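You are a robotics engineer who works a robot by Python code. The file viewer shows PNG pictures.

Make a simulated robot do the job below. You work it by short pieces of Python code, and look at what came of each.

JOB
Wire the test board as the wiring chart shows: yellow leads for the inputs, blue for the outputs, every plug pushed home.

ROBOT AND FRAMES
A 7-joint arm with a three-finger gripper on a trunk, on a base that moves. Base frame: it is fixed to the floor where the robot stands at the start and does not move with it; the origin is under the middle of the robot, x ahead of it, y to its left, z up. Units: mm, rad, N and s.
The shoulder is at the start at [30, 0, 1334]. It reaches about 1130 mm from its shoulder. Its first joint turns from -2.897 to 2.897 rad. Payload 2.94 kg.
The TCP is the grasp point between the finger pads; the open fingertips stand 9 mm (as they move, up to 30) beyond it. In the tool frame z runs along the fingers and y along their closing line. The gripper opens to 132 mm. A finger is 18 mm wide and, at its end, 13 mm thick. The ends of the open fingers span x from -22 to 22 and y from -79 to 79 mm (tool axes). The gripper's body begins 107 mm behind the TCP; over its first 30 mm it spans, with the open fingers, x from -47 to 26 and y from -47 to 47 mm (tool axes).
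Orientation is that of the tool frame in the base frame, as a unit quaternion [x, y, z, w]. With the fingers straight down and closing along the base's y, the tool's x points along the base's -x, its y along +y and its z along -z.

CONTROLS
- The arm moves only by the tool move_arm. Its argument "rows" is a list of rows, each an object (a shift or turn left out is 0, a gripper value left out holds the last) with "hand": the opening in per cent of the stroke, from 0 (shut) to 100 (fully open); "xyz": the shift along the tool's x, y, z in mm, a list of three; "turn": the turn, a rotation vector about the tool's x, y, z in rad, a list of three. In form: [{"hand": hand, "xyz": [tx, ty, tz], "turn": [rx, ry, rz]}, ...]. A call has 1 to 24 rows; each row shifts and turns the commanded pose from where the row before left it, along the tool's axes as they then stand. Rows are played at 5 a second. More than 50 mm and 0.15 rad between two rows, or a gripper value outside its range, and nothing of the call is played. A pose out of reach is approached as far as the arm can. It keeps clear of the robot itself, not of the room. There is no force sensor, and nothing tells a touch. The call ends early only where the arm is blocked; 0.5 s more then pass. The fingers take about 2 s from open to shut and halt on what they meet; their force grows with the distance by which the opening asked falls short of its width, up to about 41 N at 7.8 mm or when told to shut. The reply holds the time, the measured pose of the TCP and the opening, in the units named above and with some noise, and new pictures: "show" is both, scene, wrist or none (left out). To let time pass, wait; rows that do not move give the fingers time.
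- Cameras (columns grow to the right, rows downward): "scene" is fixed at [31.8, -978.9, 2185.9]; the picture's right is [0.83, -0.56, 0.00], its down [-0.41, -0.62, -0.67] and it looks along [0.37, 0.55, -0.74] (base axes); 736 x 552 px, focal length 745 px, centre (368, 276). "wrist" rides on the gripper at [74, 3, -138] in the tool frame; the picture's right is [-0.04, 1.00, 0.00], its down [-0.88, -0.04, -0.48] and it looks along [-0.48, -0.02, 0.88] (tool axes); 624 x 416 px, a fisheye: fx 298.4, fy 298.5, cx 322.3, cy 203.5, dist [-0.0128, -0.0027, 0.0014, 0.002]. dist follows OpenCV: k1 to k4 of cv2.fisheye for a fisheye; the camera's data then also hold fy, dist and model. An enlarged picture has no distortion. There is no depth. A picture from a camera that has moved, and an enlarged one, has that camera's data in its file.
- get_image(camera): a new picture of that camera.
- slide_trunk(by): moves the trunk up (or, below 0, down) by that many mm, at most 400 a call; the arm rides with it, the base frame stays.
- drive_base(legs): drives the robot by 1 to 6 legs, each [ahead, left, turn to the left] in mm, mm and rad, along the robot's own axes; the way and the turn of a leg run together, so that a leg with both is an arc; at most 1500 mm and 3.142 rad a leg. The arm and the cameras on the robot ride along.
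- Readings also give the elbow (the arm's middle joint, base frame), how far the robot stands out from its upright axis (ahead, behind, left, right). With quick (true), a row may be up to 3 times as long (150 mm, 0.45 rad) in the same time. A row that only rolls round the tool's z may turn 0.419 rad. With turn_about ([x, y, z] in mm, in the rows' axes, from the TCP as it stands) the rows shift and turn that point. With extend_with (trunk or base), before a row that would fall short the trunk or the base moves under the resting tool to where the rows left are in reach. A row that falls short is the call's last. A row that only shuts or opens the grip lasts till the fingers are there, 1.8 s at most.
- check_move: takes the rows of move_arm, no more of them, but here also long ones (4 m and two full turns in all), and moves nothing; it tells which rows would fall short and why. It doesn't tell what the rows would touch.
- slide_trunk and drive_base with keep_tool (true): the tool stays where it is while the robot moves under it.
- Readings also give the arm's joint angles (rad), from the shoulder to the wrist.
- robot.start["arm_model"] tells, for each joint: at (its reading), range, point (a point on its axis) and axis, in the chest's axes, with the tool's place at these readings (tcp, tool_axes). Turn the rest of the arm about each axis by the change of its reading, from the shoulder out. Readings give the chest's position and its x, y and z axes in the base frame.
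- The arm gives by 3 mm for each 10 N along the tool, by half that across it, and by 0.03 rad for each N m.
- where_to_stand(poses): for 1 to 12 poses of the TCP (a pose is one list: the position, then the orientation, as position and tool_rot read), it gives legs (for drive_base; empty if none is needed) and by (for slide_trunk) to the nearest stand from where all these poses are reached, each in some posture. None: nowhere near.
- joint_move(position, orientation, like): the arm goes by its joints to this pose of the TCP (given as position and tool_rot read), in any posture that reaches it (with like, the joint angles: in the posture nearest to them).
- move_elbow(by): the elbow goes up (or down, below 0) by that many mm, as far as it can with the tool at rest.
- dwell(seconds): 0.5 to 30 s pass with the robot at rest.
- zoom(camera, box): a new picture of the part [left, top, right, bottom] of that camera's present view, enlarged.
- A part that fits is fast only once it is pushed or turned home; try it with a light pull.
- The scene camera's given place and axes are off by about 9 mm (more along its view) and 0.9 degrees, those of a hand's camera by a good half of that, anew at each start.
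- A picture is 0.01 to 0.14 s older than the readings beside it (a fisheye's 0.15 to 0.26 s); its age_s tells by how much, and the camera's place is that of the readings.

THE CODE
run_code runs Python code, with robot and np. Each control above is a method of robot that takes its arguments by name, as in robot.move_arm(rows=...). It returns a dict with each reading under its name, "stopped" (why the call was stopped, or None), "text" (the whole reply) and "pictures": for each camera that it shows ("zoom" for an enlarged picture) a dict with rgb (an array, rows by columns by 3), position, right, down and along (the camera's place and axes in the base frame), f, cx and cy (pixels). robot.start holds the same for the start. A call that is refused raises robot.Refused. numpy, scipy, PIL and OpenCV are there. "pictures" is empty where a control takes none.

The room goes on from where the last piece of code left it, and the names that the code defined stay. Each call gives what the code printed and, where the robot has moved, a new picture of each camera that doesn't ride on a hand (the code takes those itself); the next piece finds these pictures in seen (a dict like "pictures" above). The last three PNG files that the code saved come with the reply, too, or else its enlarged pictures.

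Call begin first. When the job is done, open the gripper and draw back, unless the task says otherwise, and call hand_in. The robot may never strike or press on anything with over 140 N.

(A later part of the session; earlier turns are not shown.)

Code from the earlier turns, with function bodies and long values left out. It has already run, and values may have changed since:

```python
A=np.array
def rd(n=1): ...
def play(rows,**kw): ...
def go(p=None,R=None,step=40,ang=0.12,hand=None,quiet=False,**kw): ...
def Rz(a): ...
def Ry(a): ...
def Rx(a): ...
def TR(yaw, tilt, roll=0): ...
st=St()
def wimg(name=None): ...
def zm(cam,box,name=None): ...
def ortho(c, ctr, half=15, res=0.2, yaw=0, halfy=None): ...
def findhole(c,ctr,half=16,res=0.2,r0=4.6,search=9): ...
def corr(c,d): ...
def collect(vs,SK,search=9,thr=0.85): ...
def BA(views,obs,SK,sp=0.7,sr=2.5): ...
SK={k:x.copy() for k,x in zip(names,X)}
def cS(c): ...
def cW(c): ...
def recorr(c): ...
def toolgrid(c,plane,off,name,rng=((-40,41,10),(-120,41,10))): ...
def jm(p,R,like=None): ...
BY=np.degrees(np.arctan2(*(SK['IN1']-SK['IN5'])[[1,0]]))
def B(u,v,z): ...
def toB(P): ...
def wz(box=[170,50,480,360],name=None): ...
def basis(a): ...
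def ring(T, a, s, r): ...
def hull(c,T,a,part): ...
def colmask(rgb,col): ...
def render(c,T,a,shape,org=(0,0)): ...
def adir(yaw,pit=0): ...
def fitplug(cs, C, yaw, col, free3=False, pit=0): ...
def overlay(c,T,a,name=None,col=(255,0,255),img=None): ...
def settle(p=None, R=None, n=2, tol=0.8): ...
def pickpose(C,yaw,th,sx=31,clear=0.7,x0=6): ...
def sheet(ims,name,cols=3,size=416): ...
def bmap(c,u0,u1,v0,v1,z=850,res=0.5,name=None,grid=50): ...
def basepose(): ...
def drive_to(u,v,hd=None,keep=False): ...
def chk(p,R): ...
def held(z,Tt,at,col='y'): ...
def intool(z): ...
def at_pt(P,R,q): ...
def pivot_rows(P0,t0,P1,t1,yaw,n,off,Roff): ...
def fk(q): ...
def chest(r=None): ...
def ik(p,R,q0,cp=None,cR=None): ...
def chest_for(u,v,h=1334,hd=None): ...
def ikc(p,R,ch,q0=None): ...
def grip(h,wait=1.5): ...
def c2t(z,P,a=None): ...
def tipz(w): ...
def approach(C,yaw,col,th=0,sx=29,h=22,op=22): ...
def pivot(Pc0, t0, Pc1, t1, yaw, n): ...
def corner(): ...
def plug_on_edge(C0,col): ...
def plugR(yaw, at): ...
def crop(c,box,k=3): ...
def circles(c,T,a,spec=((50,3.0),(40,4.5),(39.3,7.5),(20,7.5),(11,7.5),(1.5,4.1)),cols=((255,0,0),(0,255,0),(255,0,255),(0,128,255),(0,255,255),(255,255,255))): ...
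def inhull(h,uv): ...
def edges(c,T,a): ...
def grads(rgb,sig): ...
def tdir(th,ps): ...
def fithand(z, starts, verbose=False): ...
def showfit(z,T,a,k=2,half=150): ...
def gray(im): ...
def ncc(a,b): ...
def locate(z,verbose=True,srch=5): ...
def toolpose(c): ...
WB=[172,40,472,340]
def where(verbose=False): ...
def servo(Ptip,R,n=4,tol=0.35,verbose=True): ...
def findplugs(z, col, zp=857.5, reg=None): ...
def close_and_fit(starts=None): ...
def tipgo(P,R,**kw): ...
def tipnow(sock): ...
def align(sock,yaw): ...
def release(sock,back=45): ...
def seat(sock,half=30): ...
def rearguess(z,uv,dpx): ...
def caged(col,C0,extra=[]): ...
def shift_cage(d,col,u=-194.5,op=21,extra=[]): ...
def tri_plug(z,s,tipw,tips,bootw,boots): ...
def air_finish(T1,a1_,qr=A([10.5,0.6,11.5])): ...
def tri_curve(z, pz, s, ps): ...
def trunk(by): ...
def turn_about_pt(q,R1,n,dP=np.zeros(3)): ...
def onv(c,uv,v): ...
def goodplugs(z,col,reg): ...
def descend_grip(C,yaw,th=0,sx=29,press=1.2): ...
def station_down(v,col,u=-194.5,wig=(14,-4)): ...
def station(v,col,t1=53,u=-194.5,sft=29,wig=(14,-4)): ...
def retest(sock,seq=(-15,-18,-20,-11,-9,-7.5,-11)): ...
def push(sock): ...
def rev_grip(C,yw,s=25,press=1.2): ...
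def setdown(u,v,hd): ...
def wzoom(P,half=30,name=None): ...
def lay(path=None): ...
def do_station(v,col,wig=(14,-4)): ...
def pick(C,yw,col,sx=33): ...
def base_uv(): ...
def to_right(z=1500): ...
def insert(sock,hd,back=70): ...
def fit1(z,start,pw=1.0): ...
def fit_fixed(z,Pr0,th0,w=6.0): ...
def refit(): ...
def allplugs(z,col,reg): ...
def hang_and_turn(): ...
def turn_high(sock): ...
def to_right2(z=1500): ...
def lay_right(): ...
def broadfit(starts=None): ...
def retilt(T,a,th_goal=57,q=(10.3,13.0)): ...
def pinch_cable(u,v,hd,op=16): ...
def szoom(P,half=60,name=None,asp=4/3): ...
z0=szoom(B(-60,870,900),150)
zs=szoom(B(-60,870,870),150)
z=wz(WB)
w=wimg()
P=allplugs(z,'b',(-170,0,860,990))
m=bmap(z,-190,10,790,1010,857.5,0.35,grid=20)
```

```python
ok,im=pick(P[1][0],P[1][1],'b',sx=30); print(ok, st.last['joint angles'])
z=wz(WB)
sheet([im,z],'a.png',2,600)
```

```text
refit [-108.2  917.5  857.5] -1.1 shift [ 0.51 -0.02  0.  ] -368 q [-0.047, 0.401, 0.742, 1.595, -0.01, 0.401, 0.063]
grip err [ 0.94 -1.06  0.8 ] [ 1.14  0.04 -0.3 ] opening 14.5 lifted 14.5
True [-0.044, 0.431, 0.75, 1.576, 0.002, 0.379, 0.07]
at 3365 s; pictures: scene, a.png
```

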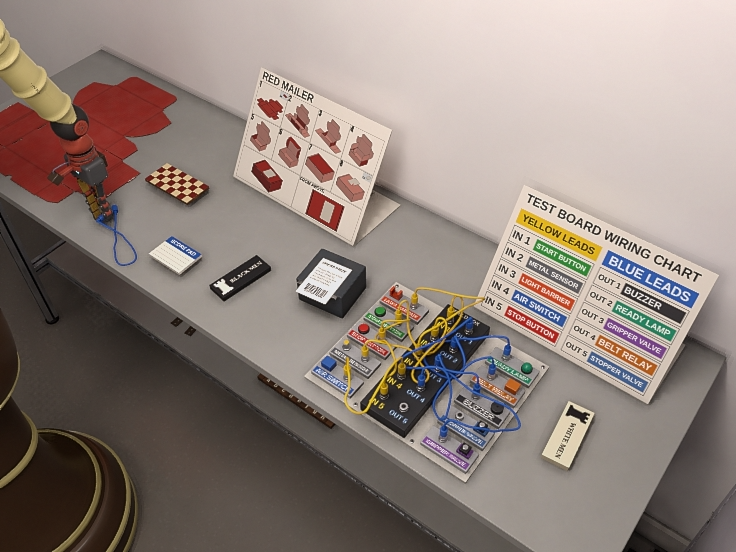

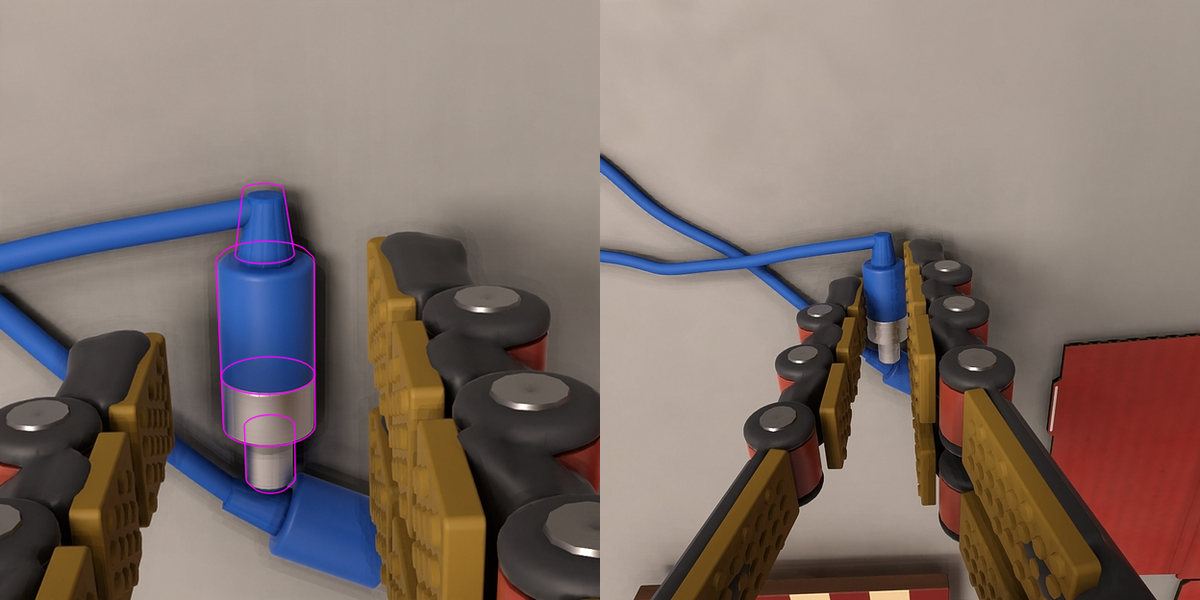

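```python
go(B(-100,925,930),TR(BY+40,0),step=8,ang=0.08,quiet=True)
go(B(-80,930,1020),TR(BY+100,0),step=10,ang=0.1,quiet=True)
go(B(-60,900,1200),TR(BY+100,0),step=15,quiet=True)
go(B(-60,930,1420),TR(BY+90,0),step=15,quiet=True)
robot.dwell(seconds=2); print(rd(1)[2],st.last['joint angles'],st.stopped)
w=wimg(); sheet([w],'a.png',1,640)
```

```text
14.5 [-0.058, 0.098, 0.234, 1.354, 0.003, 1.452, -1.504] False
at 3382 s; pictures: scene, a.png
```

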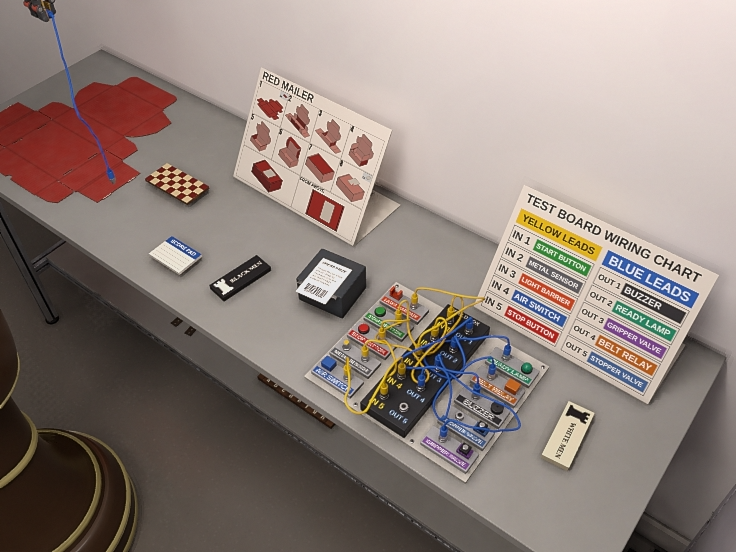

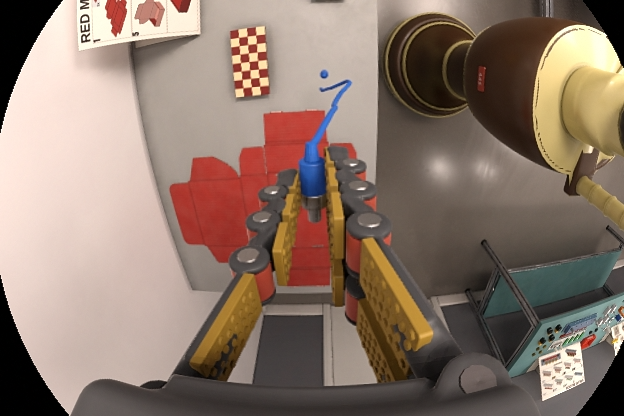

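```python
bu,bv=base_uv()
trunk(40)
go(B(bu+560,bv+90,1570),TR(BY+90,0),step=15,ang=0.08,quiet=True); print(st.stopped,st.last['joint angles'])
drive_to(-660,-290,BY)
go(B(-100,-225,1560),TR(BY+90,0),step=10,quiet=True); robot.dwell(seconds=2)
go(B(-105,-235,1410),step=12,quiet=True)
robot.dwell(seconds=6); print(rd(2)[2],st.last['joint angles'])
zw=wz([212,0,412,200]); zs=szoom(B(-100,-280,930),130)
sheet([zw,zs],'a.png',2,736)
```

```text
chest z 1312.5 tool [ -61.7   927.78 1458.25]
False [-0.155, 0.147, 0.11, 1.166, 0.0, 1.714, -1.4]
base [-652.2  -302.38    0.  ] 0.34 tool [ -90.17 -205.04 1570.95] moved [  366.71 -1124.29     0.95] [-0.155, 0.147, 0.11, 1.166, 0.0, 1.714, -1.4]
14.5 [-0.103, -0.007, 0.304, 1.513, 0.0, 1.33, -1.443]
at 3414 s; pictures: scene, a.png
```

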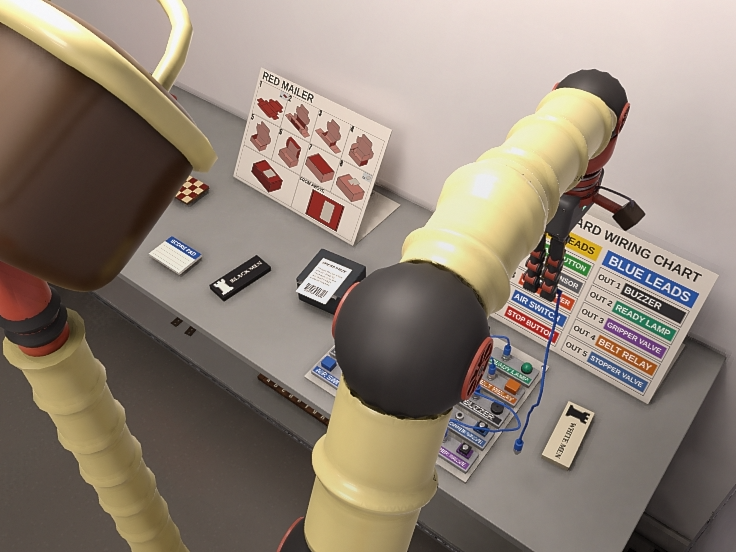

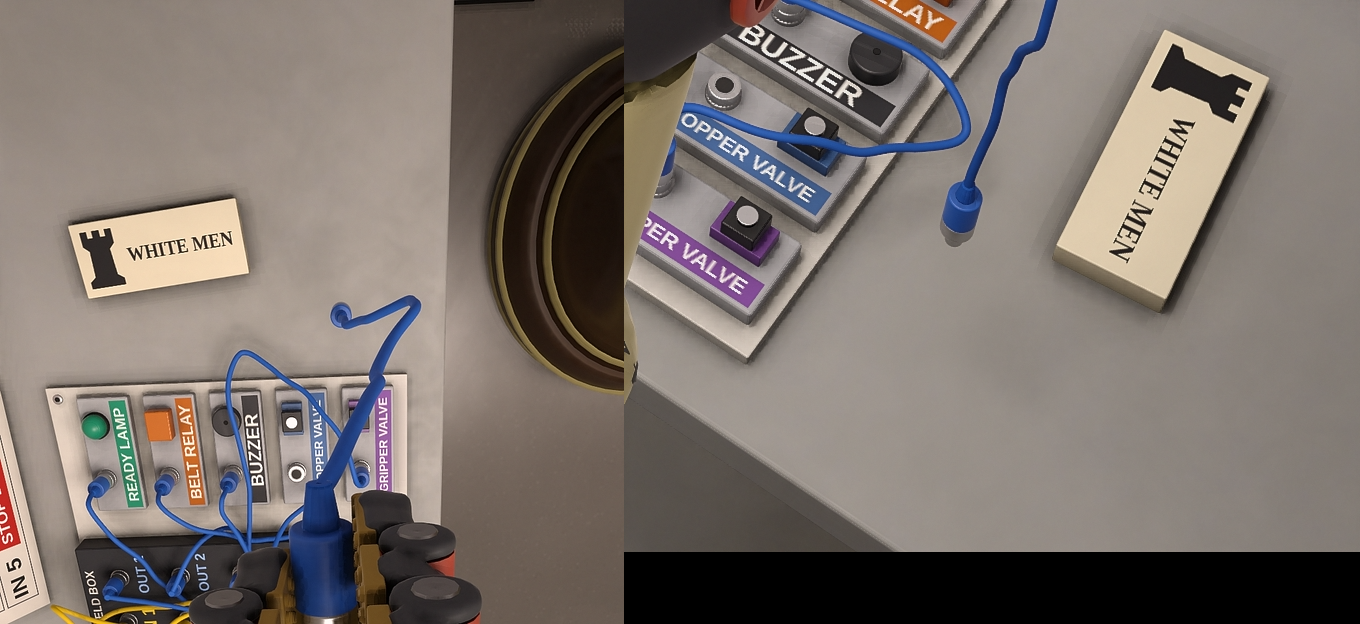

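```python
go(B(-100,-240,1400),TR(BY+135,0),step=6,ang=0.05,quiet=True); robot.dwell(seconds=4)
for u,v,z,h in [(-98,-240,1345,135),(-96,-243,1300,135),(-92,-268,1240,135),(-92,-305,1160,135)]:
    go(B(u,v,z),TR(BY+h,0),step=10,quiet=True)
rd(1); w=wimg(); zs=szoom(B(-100,-320,930),170)
sheet([w,zs],'a.png',2,736)
```

```text
at 3431 s; pictures: scene, a.png
```

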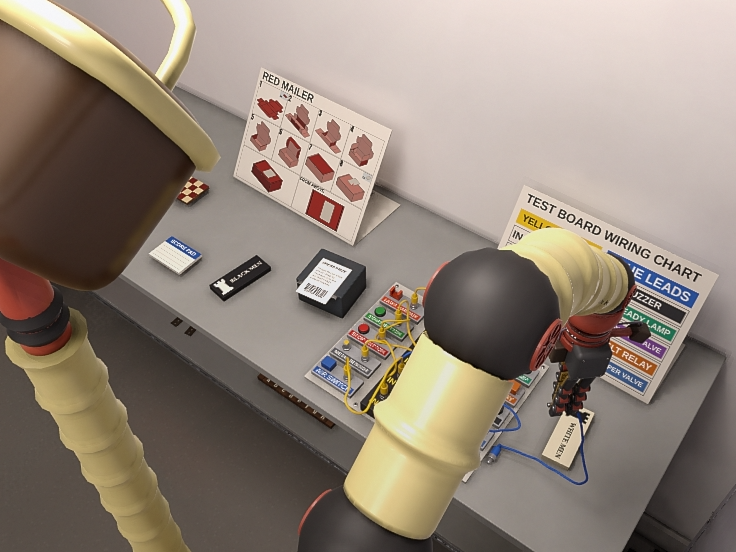

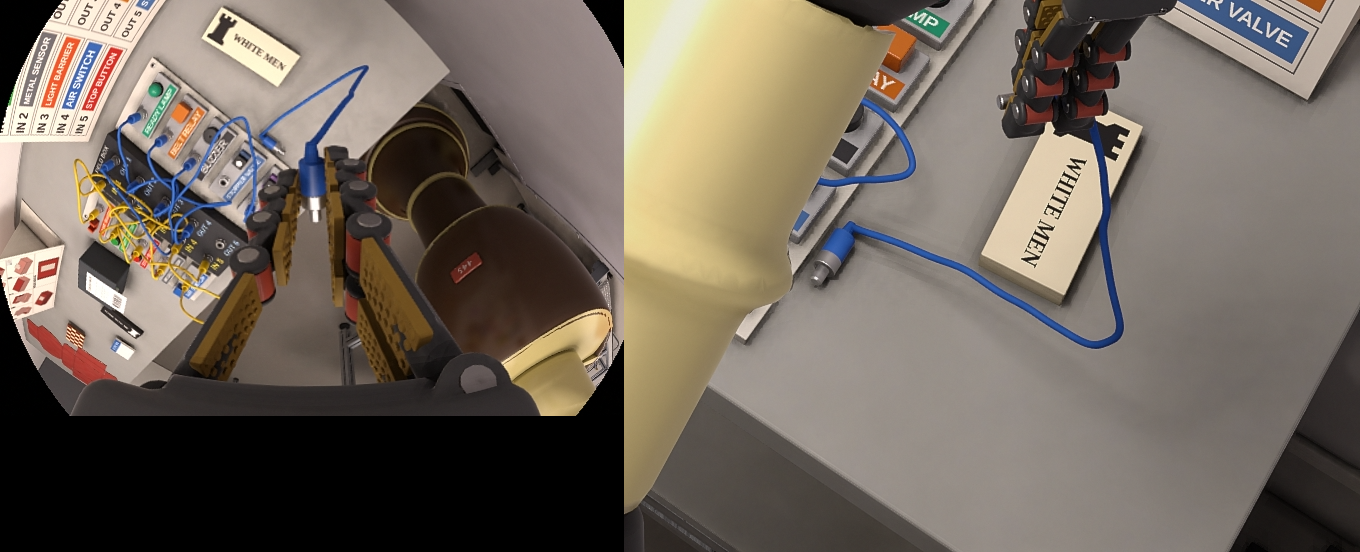

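```python
for u,v,z,h in [(-100,-330,1085,135),(-130,-325,1010,130),(-160,-295,950,122),(-175,-268,905,115)]:
    go(B(u,v,z),TR(BY+h,0),step=10,quiet=True)
rd(1); print(st.last['joint angles'],st.last['chest position'])
dz=1140-st.last['chest position'][2]
if dz<-20: r=robot.slide_trunk(by=float(dz),keep_tool=True); print(r['stopped'])
print(toB(rd(2)[0]),toB(st.p),st.last['joint angles'])
go(B(-188,-266,905),TR(BY+100,-42),step=10,quiet=True); print(rd(1)[2],st.last['joint angles'])
w=wimg(); m=bmap(w,-260,60,-560,-150,853,0.6)
sheet([w['rgb'],m],'a.png',2,700)
```

```text
[-0.052, 0.351, 0.843, 1.698, -0.002, 0.244, -1.934] [117.4, -766.9, 1313.5]
None
[-174.83 -268.44  906.2 ] [-175. -268.  905.] [-0.054, 0.19, 0.848, 1.737, -0.002, 0.363, -1.934]
14.5 [-0.466, 0.169, 1.175, 1.438, -0.958, 0.895, -0.436]
at 3448 s; pictures: scene, a.png
```

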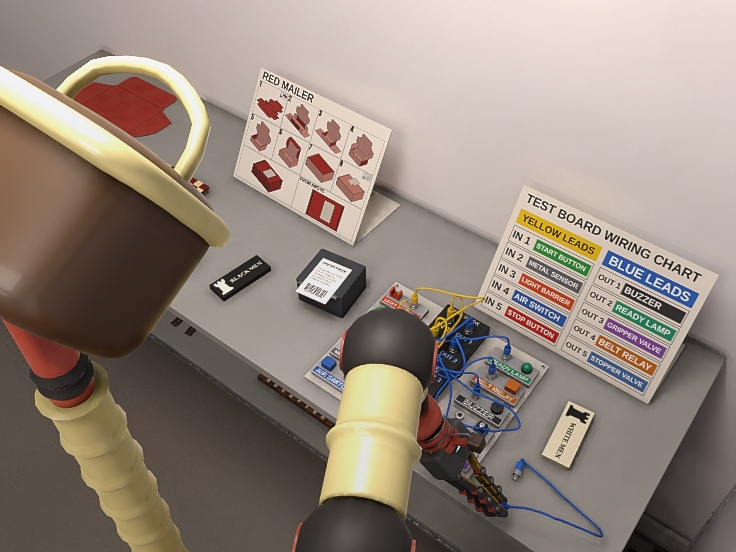

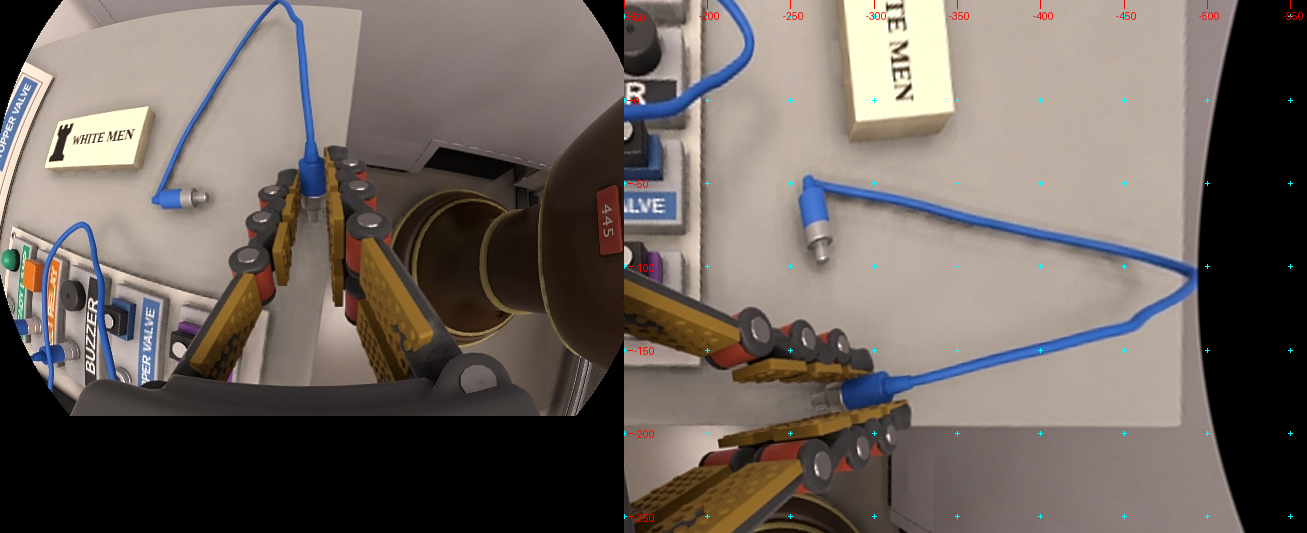

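```python
go(B(-190,-262,897),TR(BY+92,0),step=10,quiet=True)
rd(1); print(st.last['chest position'])
dz=1140-st.last['chest position'][2]
if dz<-20: r=robot.slide_trunk(by=float(dz),keep_tool=True); print(r['stopped'])
print(toB(rd(2)[0]),toB(st.p),st.last['joint angles'],st.last['chest position'])
d,ims=do_station(-254,'b',wig=(4,-4))
sheet(ims,'a.png',2,520)
```

```text
[118.0, -767.0, 1250.1]
None
[-190.53 -261.31  900.65] [-190. -262.  897.] [-0.07, -0.07, 0.878, 1.775, 0.0, 0.555, -1.517] [116.7, -767.6, 1149.0]
corner [-194.59 -255.12  850.  ]
open 18.6
plug [-194.93 -250.64  857.5 ] 90.8 -368 tool [ 7.32  1.59 21.43] [-1.    0.02 -0.  ] s_foot 31.7
corner [-195.69 -251.1   849.01] [0.429, 0.117, 1.126, 1.482, 0.953, 1.134, -2.73]
in hand: score -81.1 rear [ 9.42 -0.58 14.45] theta 53.2 psi 1.2 tip [-14.52   0.24  46.48] s_corner 10.1
shift forward by 0.9
at 3469 s; pictures: scene, a.png
```

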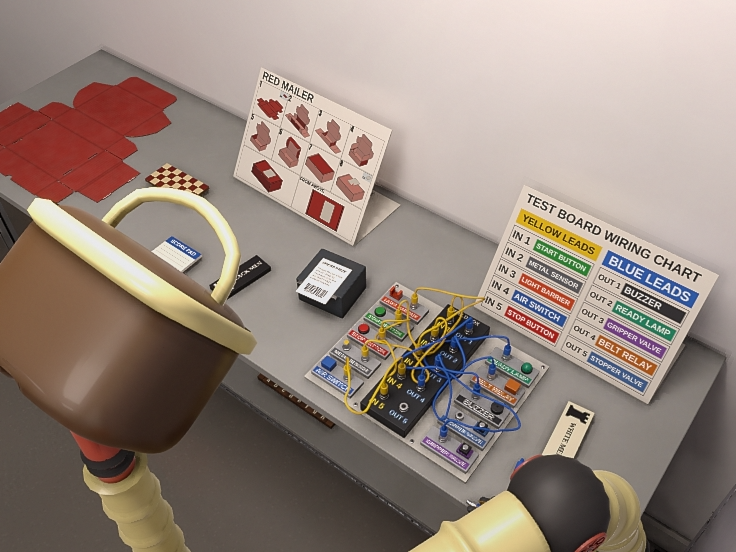

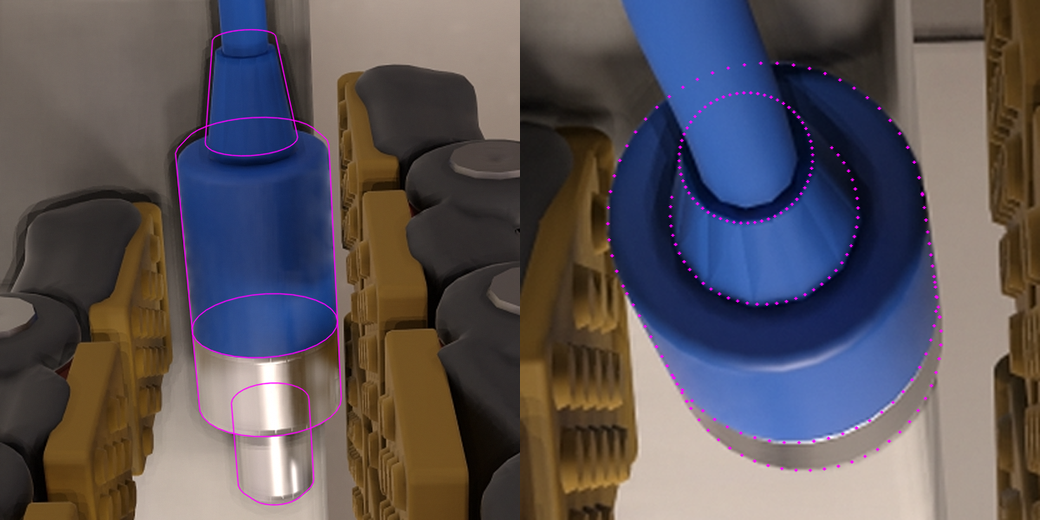

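```python
go(st.p+Rz(BY)@A([0.8,0.8,0.6]),quiet=True)
im=close_and_fit()
sheet([im],'a.png',1,520)
```

```text
closed 14.8 lifted 14.8
in hand: score -81.4 rear [10.48  0.61 14.43] theta 53.0 psi 1.1 tip [-13.56   1.34  46.39] s_corner 9.4
at 3474 s; pictures: scene, a.png
```

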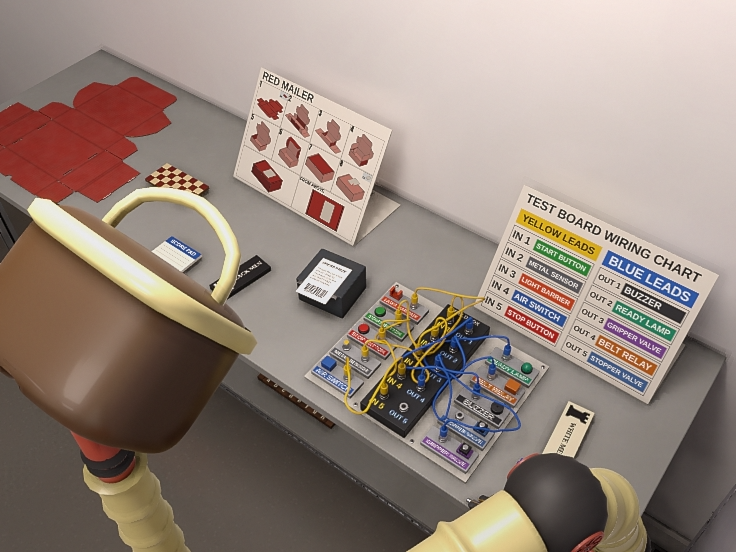

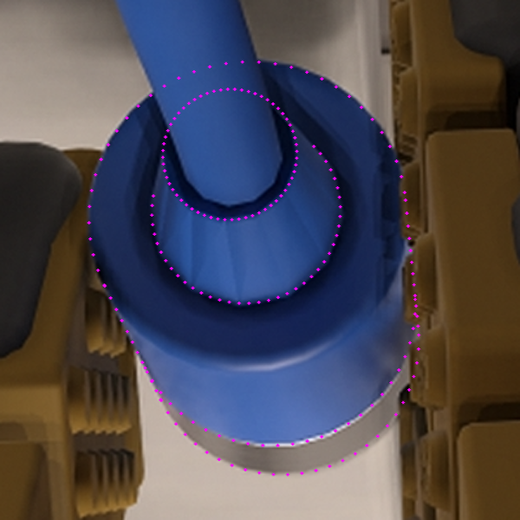

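```python
go(st.p+A([0,0,60]),step=20,quiet=True)
tipgo(B(-150,-290,1000),TR(BY+90,10),step=20,quiet=True)
trunk(120)
tipgo(B(-115,-280,1170),TR(BY+80,-20),step=20,quiet=True)
tipgo(B(-110,-290,1300),TR(BY+50,-20),step=15,quiet=True)
for h,t in ((0,-20),(-45,-28),(-90,-37)): tipgo(B(-110,-335,1300),TR(BY+h,t),step=15,ang=0.1,quiet=True)
print(st.stopped,st.last['joint angles'])
drive_to(-640,-135,BY,keep=True)
robot.dwell(seconds=3); print(toB(rd(1)[0]),toB(st.p),st.last['joint angles'])
T,a,im=refit(); w=wimg(); zs=szoom(B(-100,-300,950),170)
sheet([zs,w,im],'a.png',3,640)
```

```text
chest z 1262.7 tool [-150.74 -309.56 1164.75]
False [0.419, -0.007, 0.511, 1.405, 0.588, 1.524, 1.059]
base [-640.21 -137.21    0.  ] 0.34 tool [-112.28 -351.55 1346.2 ] moved [-1.06  0.21  0.99] [0.675, 0.201, 0.438, 1.208, 0.503, 1.705, 0.881]
[-111.84 -351.81 1345.9 ] [-112.28 -351.55 1346.2 ] [0.675, 0.201, 0.438, 1.208, 0.503, 1.705, 0.881]
kept depth: score 1.6 rear [10.26  0.01 14.41] theta 54.6 psi -2.0 tip [-12.87  -1.42  47.02]
at 3501 s; pictures: scene, a.png
```

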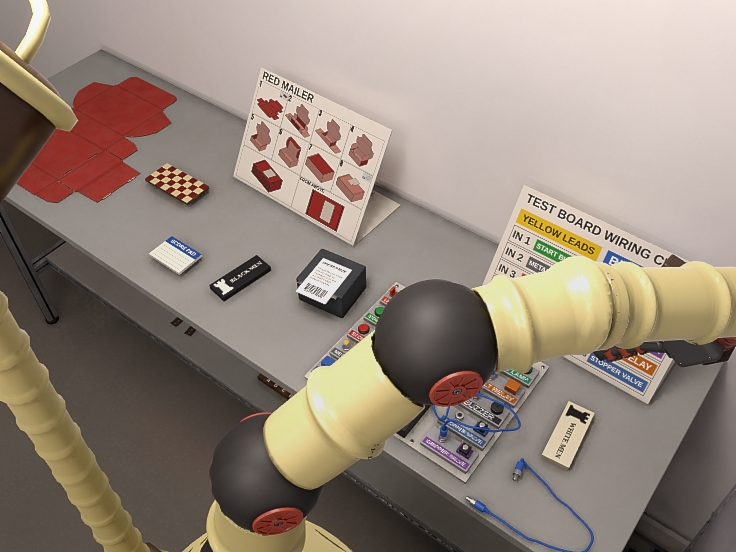

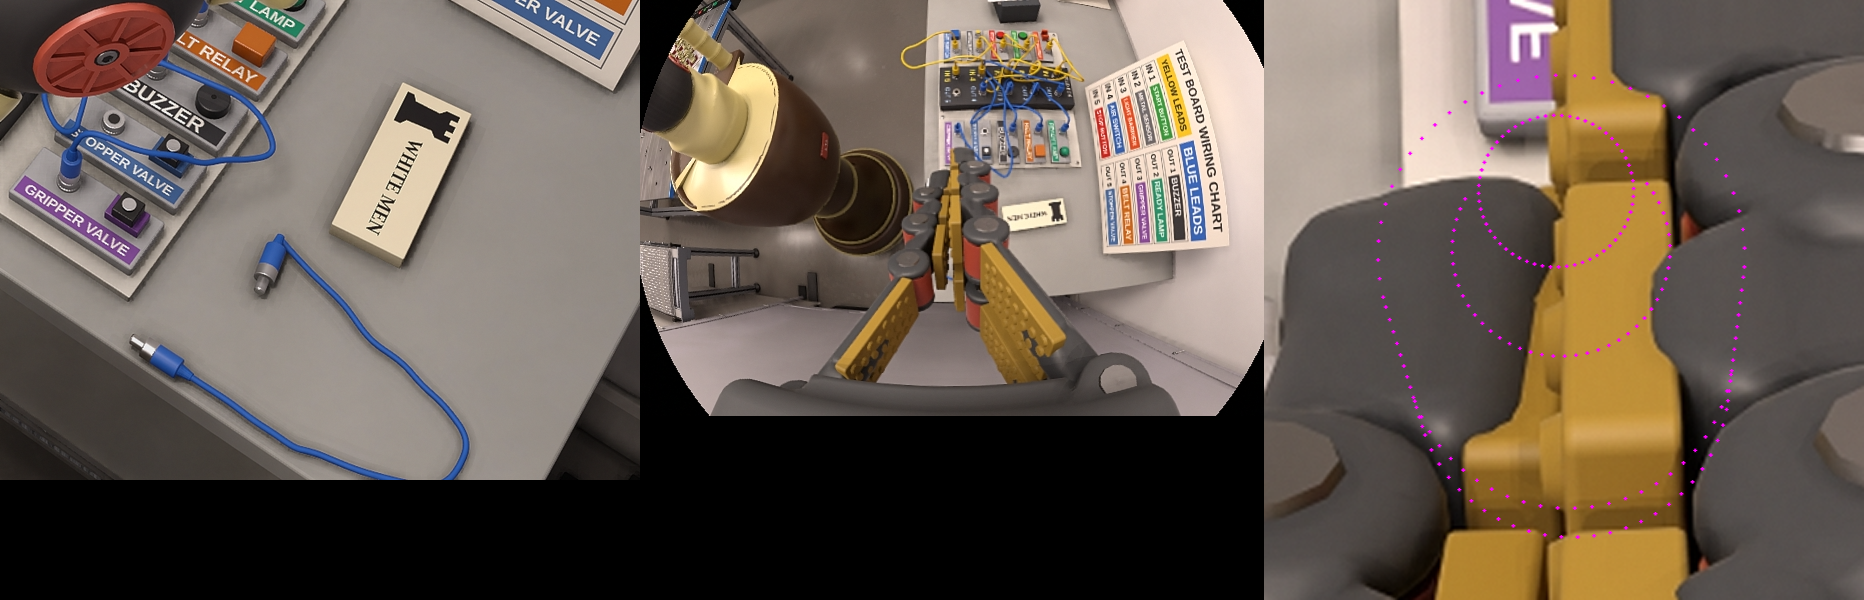

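```python
grip(22,1.0)
go(B(-150,-260,1200),TR(BY-20,0),step=25,quiet=True)
go(B(-175,-250,1080),TR(BY+92,0),step=25,quiet=True)
trunk(-100); rd(2); print(toB(st.p),st.last['joint angles'])
z=wz(WB); w=wimg()
P=allplugs(z,'b',(-200,-150,-290,-200))
sheet([w,z],'a.png',2,640)
```

```text
chest z 1163.4 tool [-176.5  -247.96  980.15]
[-176.5  -247.96  980.15] [0.286, -0.169, 0.867, 1.709, 0.007, 0.73, -1.878]
plug [-189.6  -247.16  857.5 ] yaw(B) 91.4 -368
at 3515 s; pictures: scene, a.png
```

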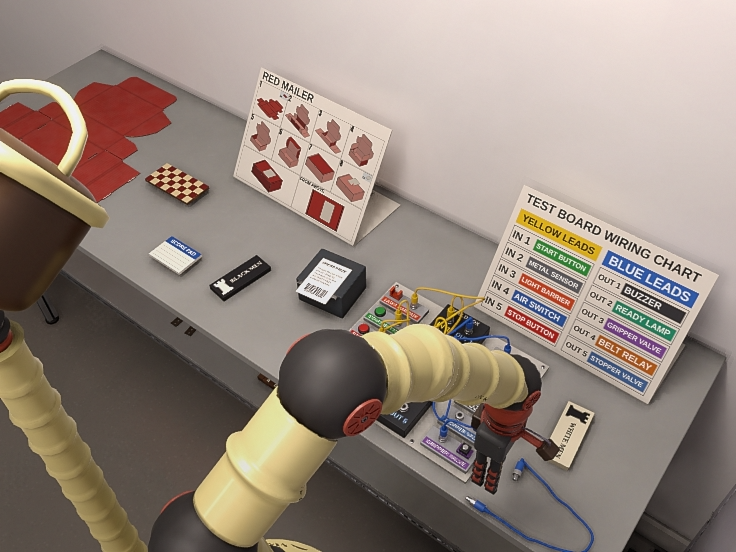

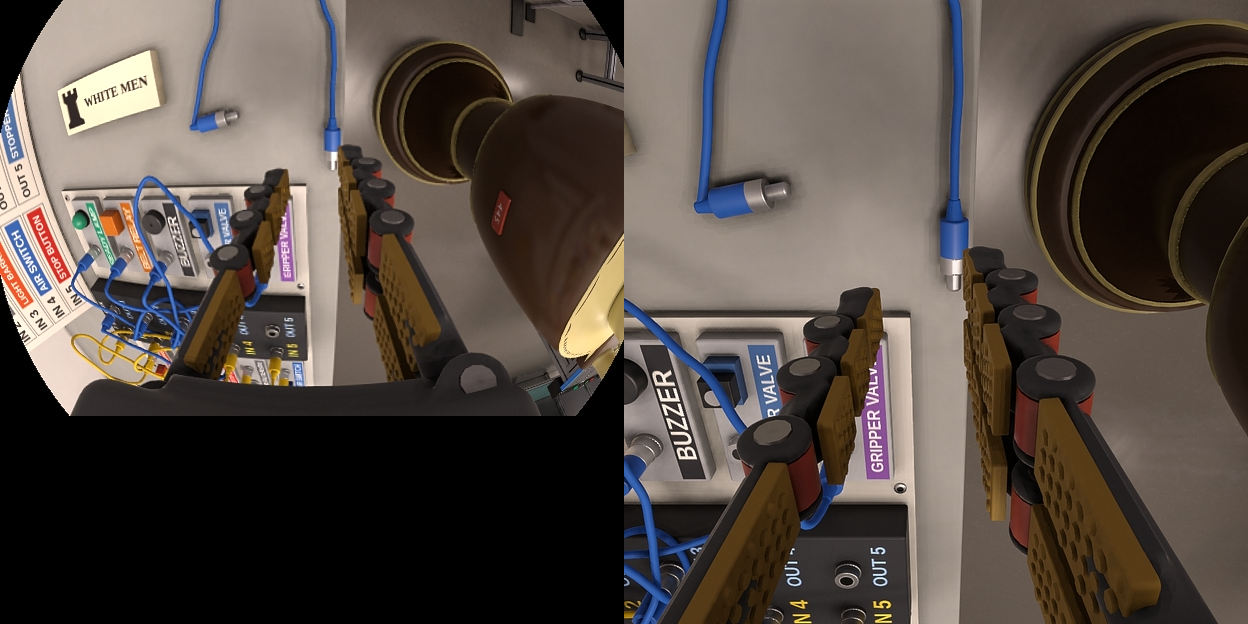

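```python
ok,im=pick(P[0][0],P[0][1],'b'); print(ok, st.last['joint angles'])
if ok:
    go(B(-192,-240,897),TR(BY+91,0),step=8,quiet=True)
    d,ims=do_station(-242,'b',wig=(2,-2))
    sheet([im]+ims,'a.png',3,520)
```

```text
refit [-189.93 -245.61  857.5 ] 91.0 shift [-0.8   1.37  0.  ] -383 q [0.281, -0.094, 0.965, 1.716, -0.002, 0.545, -1.847]
grip err [-0.84  2.31  0.6 ] [ 0.06  2.11 -0.5 ] opening 15.0 lifted 15.0
True [0.276, -0.07, 0.974, 1.705, 0.007, 0.525, -1.843]
corner [-192.6  -241.28  850.93]
open 18.6
plug [-192.95 -238.15  857.5 ] 90.2 -376 tool [ 6.28  0.19 21.54] [-1.    0.01  0.  ] s_foot 32.7
corner [-194.18 -240.41  850.85] [0.709, 0.358, 0.976, 1.33, 0.71, 1.265, -2.768]
in hand: score -82.5 rear [ 9.63 -0.39 15.23] theta 53.4 psi 0.2 tip [-14.22  -0.28  47.34] s_corner 10.6
shift forward by 1.4
at 3547 s; pictures: scene, a.png
```

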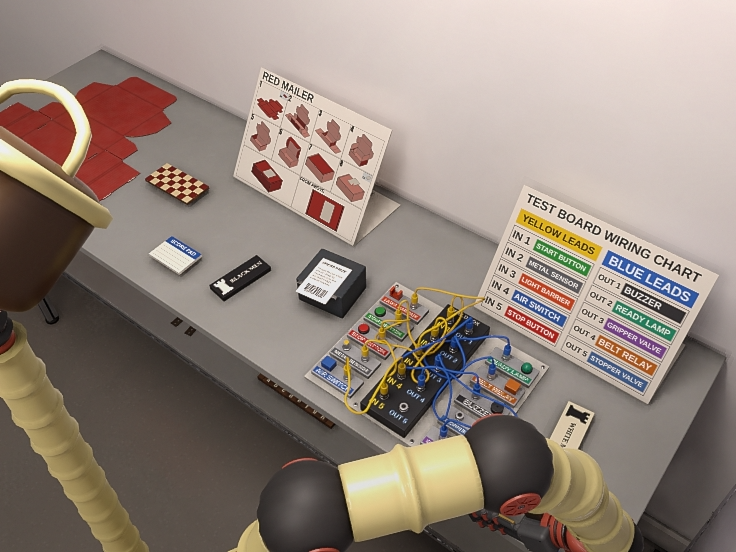

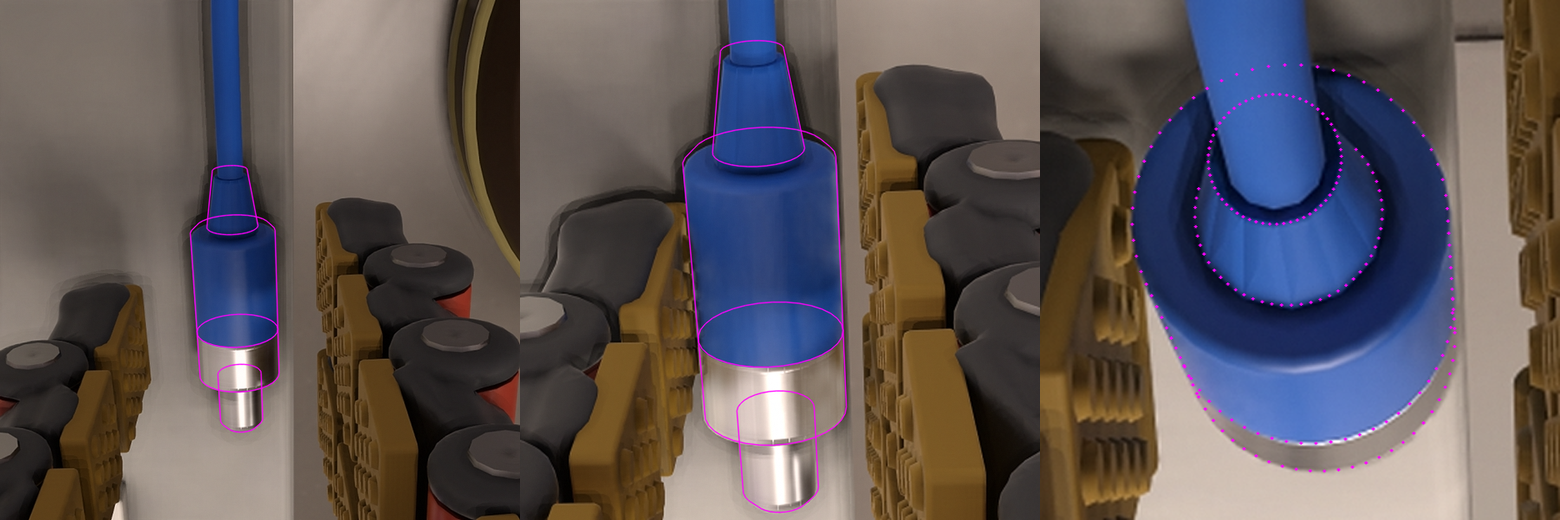

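```python
d,im0=shift_cage(2.5,'b',op=15,u=-194)
go(st.p-A([0,0,1.0]),quiet=True); print(toB(corner()))
im=close_and_fit()
go(st.p+A([0,0,15]),step=4,quiet=True); robot.dwell(seconds=2); print(rd(2)[2]); T,a,im2=refit()
sheet([im0,im,im2],'a.png',3,520)
```

```text
[-194.94 -236.37  850.35]
in hand: score -81.2 rear [11.4  -0.78 12.16] theta 53.3 psi 0.2 tip [-12.48  -0.64  44.25] s_corner 7.1
shift forward by -2.1
[-194.6  -236.42  849.98]
closed 14.4 lifted 14.4
in hand: score -74.5 rear [10.36  0.69 12.87] theta 53.3 psi 0.8 tip [-13.56   1.23  44.92] s_corner 8.3
14.4
kept depth: score -73.3 rear [10.34  0.68 12.89] theta 53.3 psi 0.8 tip [-13.55   1.22  44.97]
at 3558 s; pictures: scene, a.png
```

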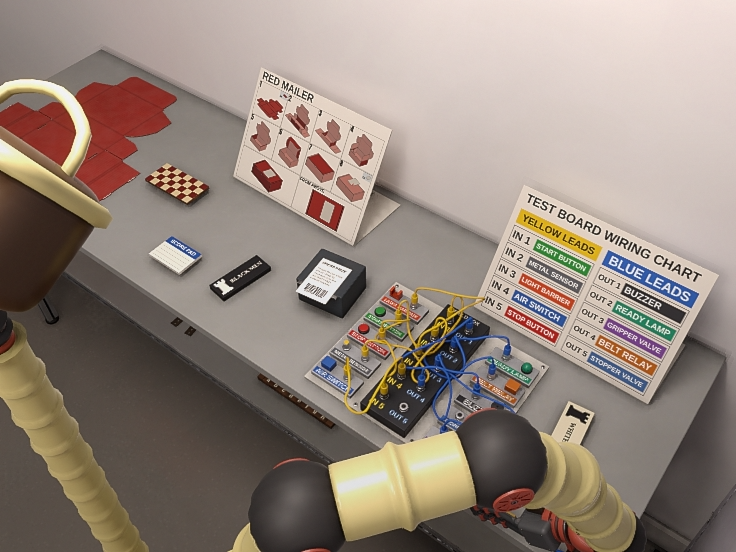

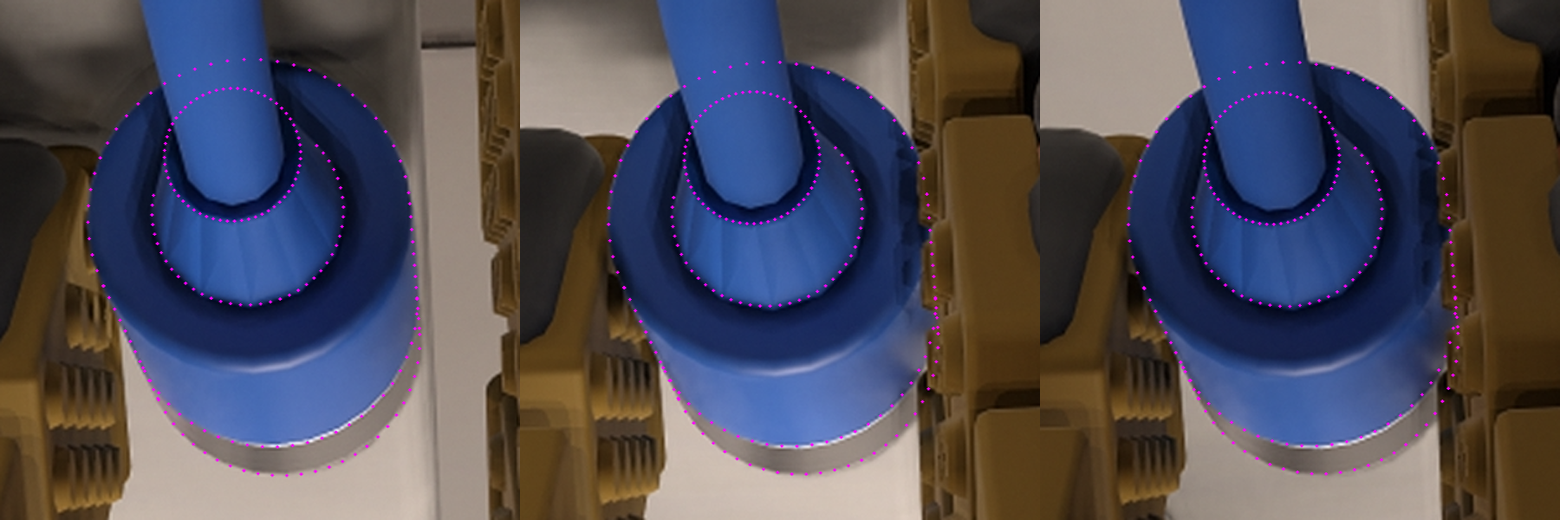

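```python
def holding():
    o=rd(1)[2]
    if not 13<o<16: raise RuntimeError('lost plug, opening %.1f at %s'%(o,toB(st.p)))
go(st.p+Rz(BY)@A([15,0,40]),step=10,quiet=True); holding()
tipgo(B(-150,-280,1000),TR(BY+90,10),step=12,quiet=True); holding()
trunk(110); holding()
tipgo(B(-115,-280,1170),TR(BY+80,-20),step=15,quiet=True); holding()
tipgo(B(-110,-290,1290),TR(BY+50,-20),step=12,quiet=True); holding()
for h,t in ((0,-20),(-45,-28),(-90,-37)): tipgo(B(-110,-335,1290),TR(BY+h,t),step=15,ang=0.1,quiet=True); holding()
robot.dwell(seconds=4); print(toB(rd(1)[0]),toB(st.p),st.last['joint angles'])
T,a,im=refit(); w=wimg(); zs=szoom(B(-100,-300,950),170)
sheet([zs,w,im],'a.png',3,640)
```

```text
chest z 1270.0 tool [-145.85 -302.01 1150.85]
[-113.55 -349.34 1335.4 ] [-111.23 -351.21 1334.04] [0.675, 0.178, 0.496, 1.203, 0.501, 1.674, 0.855]
kept depth: score -73.6 rear [10.37  0.71 12.65] theta 52.8 psi 1.1 tip [-13.81   1.48  44.51]
at 3589 s; pictures: scene, a.png
```

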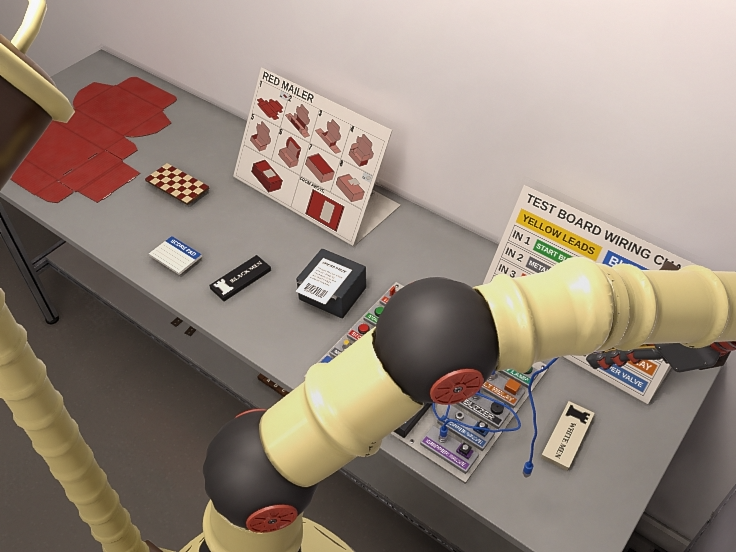

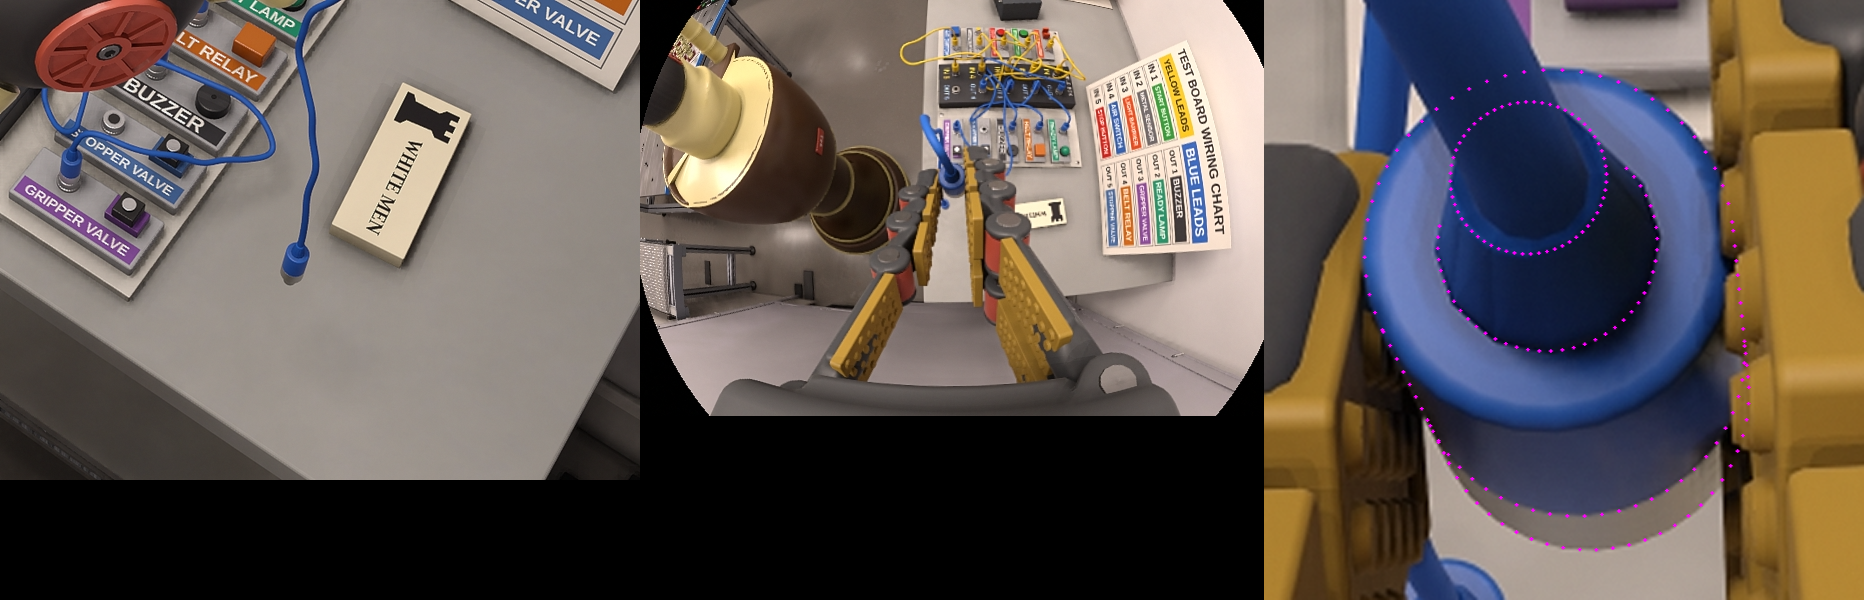

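```python
st.Tt,st.at=T,a
tipgo(B(-85,-400,1275),plugR(BY-90,st.at),step=6,quiet=True); robot.dwell(seconds=3)
for u,v,z in [(-85,-400,1235),(-78,-385,1195),(-45,-325,1135),(-15,-240,1070)]:
    tipgo(B(u,v,z),plugR(BY-88,st.at),step=10,quiet=True)
z0=szoom(B(-70,-220,920),170)
for u,v,z in [(-30,-170,1015),(-58,-124,970)]:
    tipgo(B(u,v,z),plugR(BY-88,st.at),step=10,quiet=True)
print(st.stopped,st.last['joint angles'])
T,a,im=refit(); w=wimg(); z1=wz([232,90,422,280]); zs=szoom(B(-70,-220,920),170)
sheet([z0,zs,w,z1],'a.png',2,700)
```

```text
False [0.316, 0.354, 0.784, 1.363, 0.73, 1.028, 0.731]
kept depth: score -72.4 rear [10.53  0.54 12.23] theta 52.8 psi 1.5 tip [-13.62   1.57  44.1 ]
at 3611 s; pictures: scene, a.png
```

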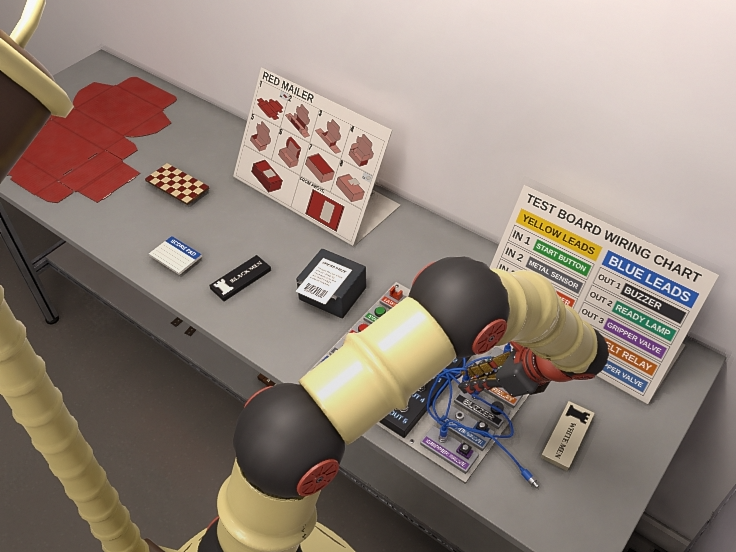

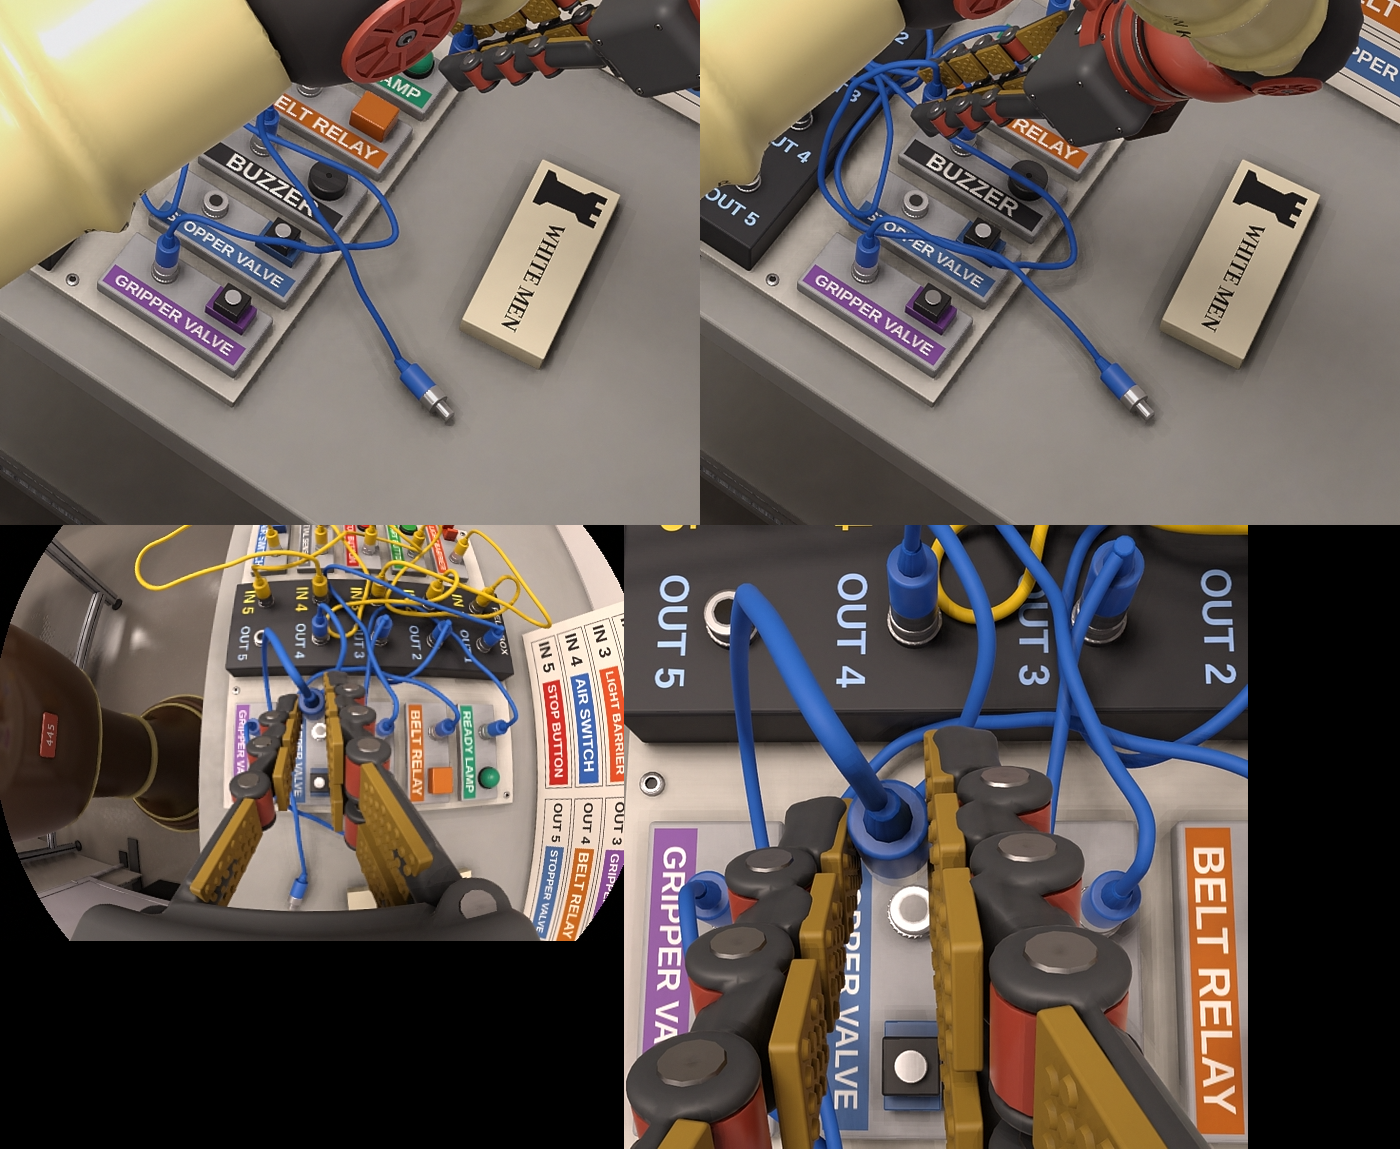

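```python
st.Tt,st.at=T,a
tipgo(B(-60,-124,930),plugR(BY-88,st.at),step=8,quiet=True); rd(1)
za=szoom(SK['STOPPER']+A([0,0,20]),65)
tipgo(B(-60,-122,903),plugR(BY-88,st.at),step=8,quiet=True)
tipgo(B(-60,-118,898),plugR(BY-88,st.at),step=8,quiet=True); rd(1)
z1=wz([262,120,392,250]); z2=szoom(SK['STOPPER']+A([0,0,20]),65); zs=szoom(B(-70,-220,920),170)
sheet([za,z2,z1,zs],'a.png',2,700)
```

```text
at 3615 s; pictures: scene, a.png
```

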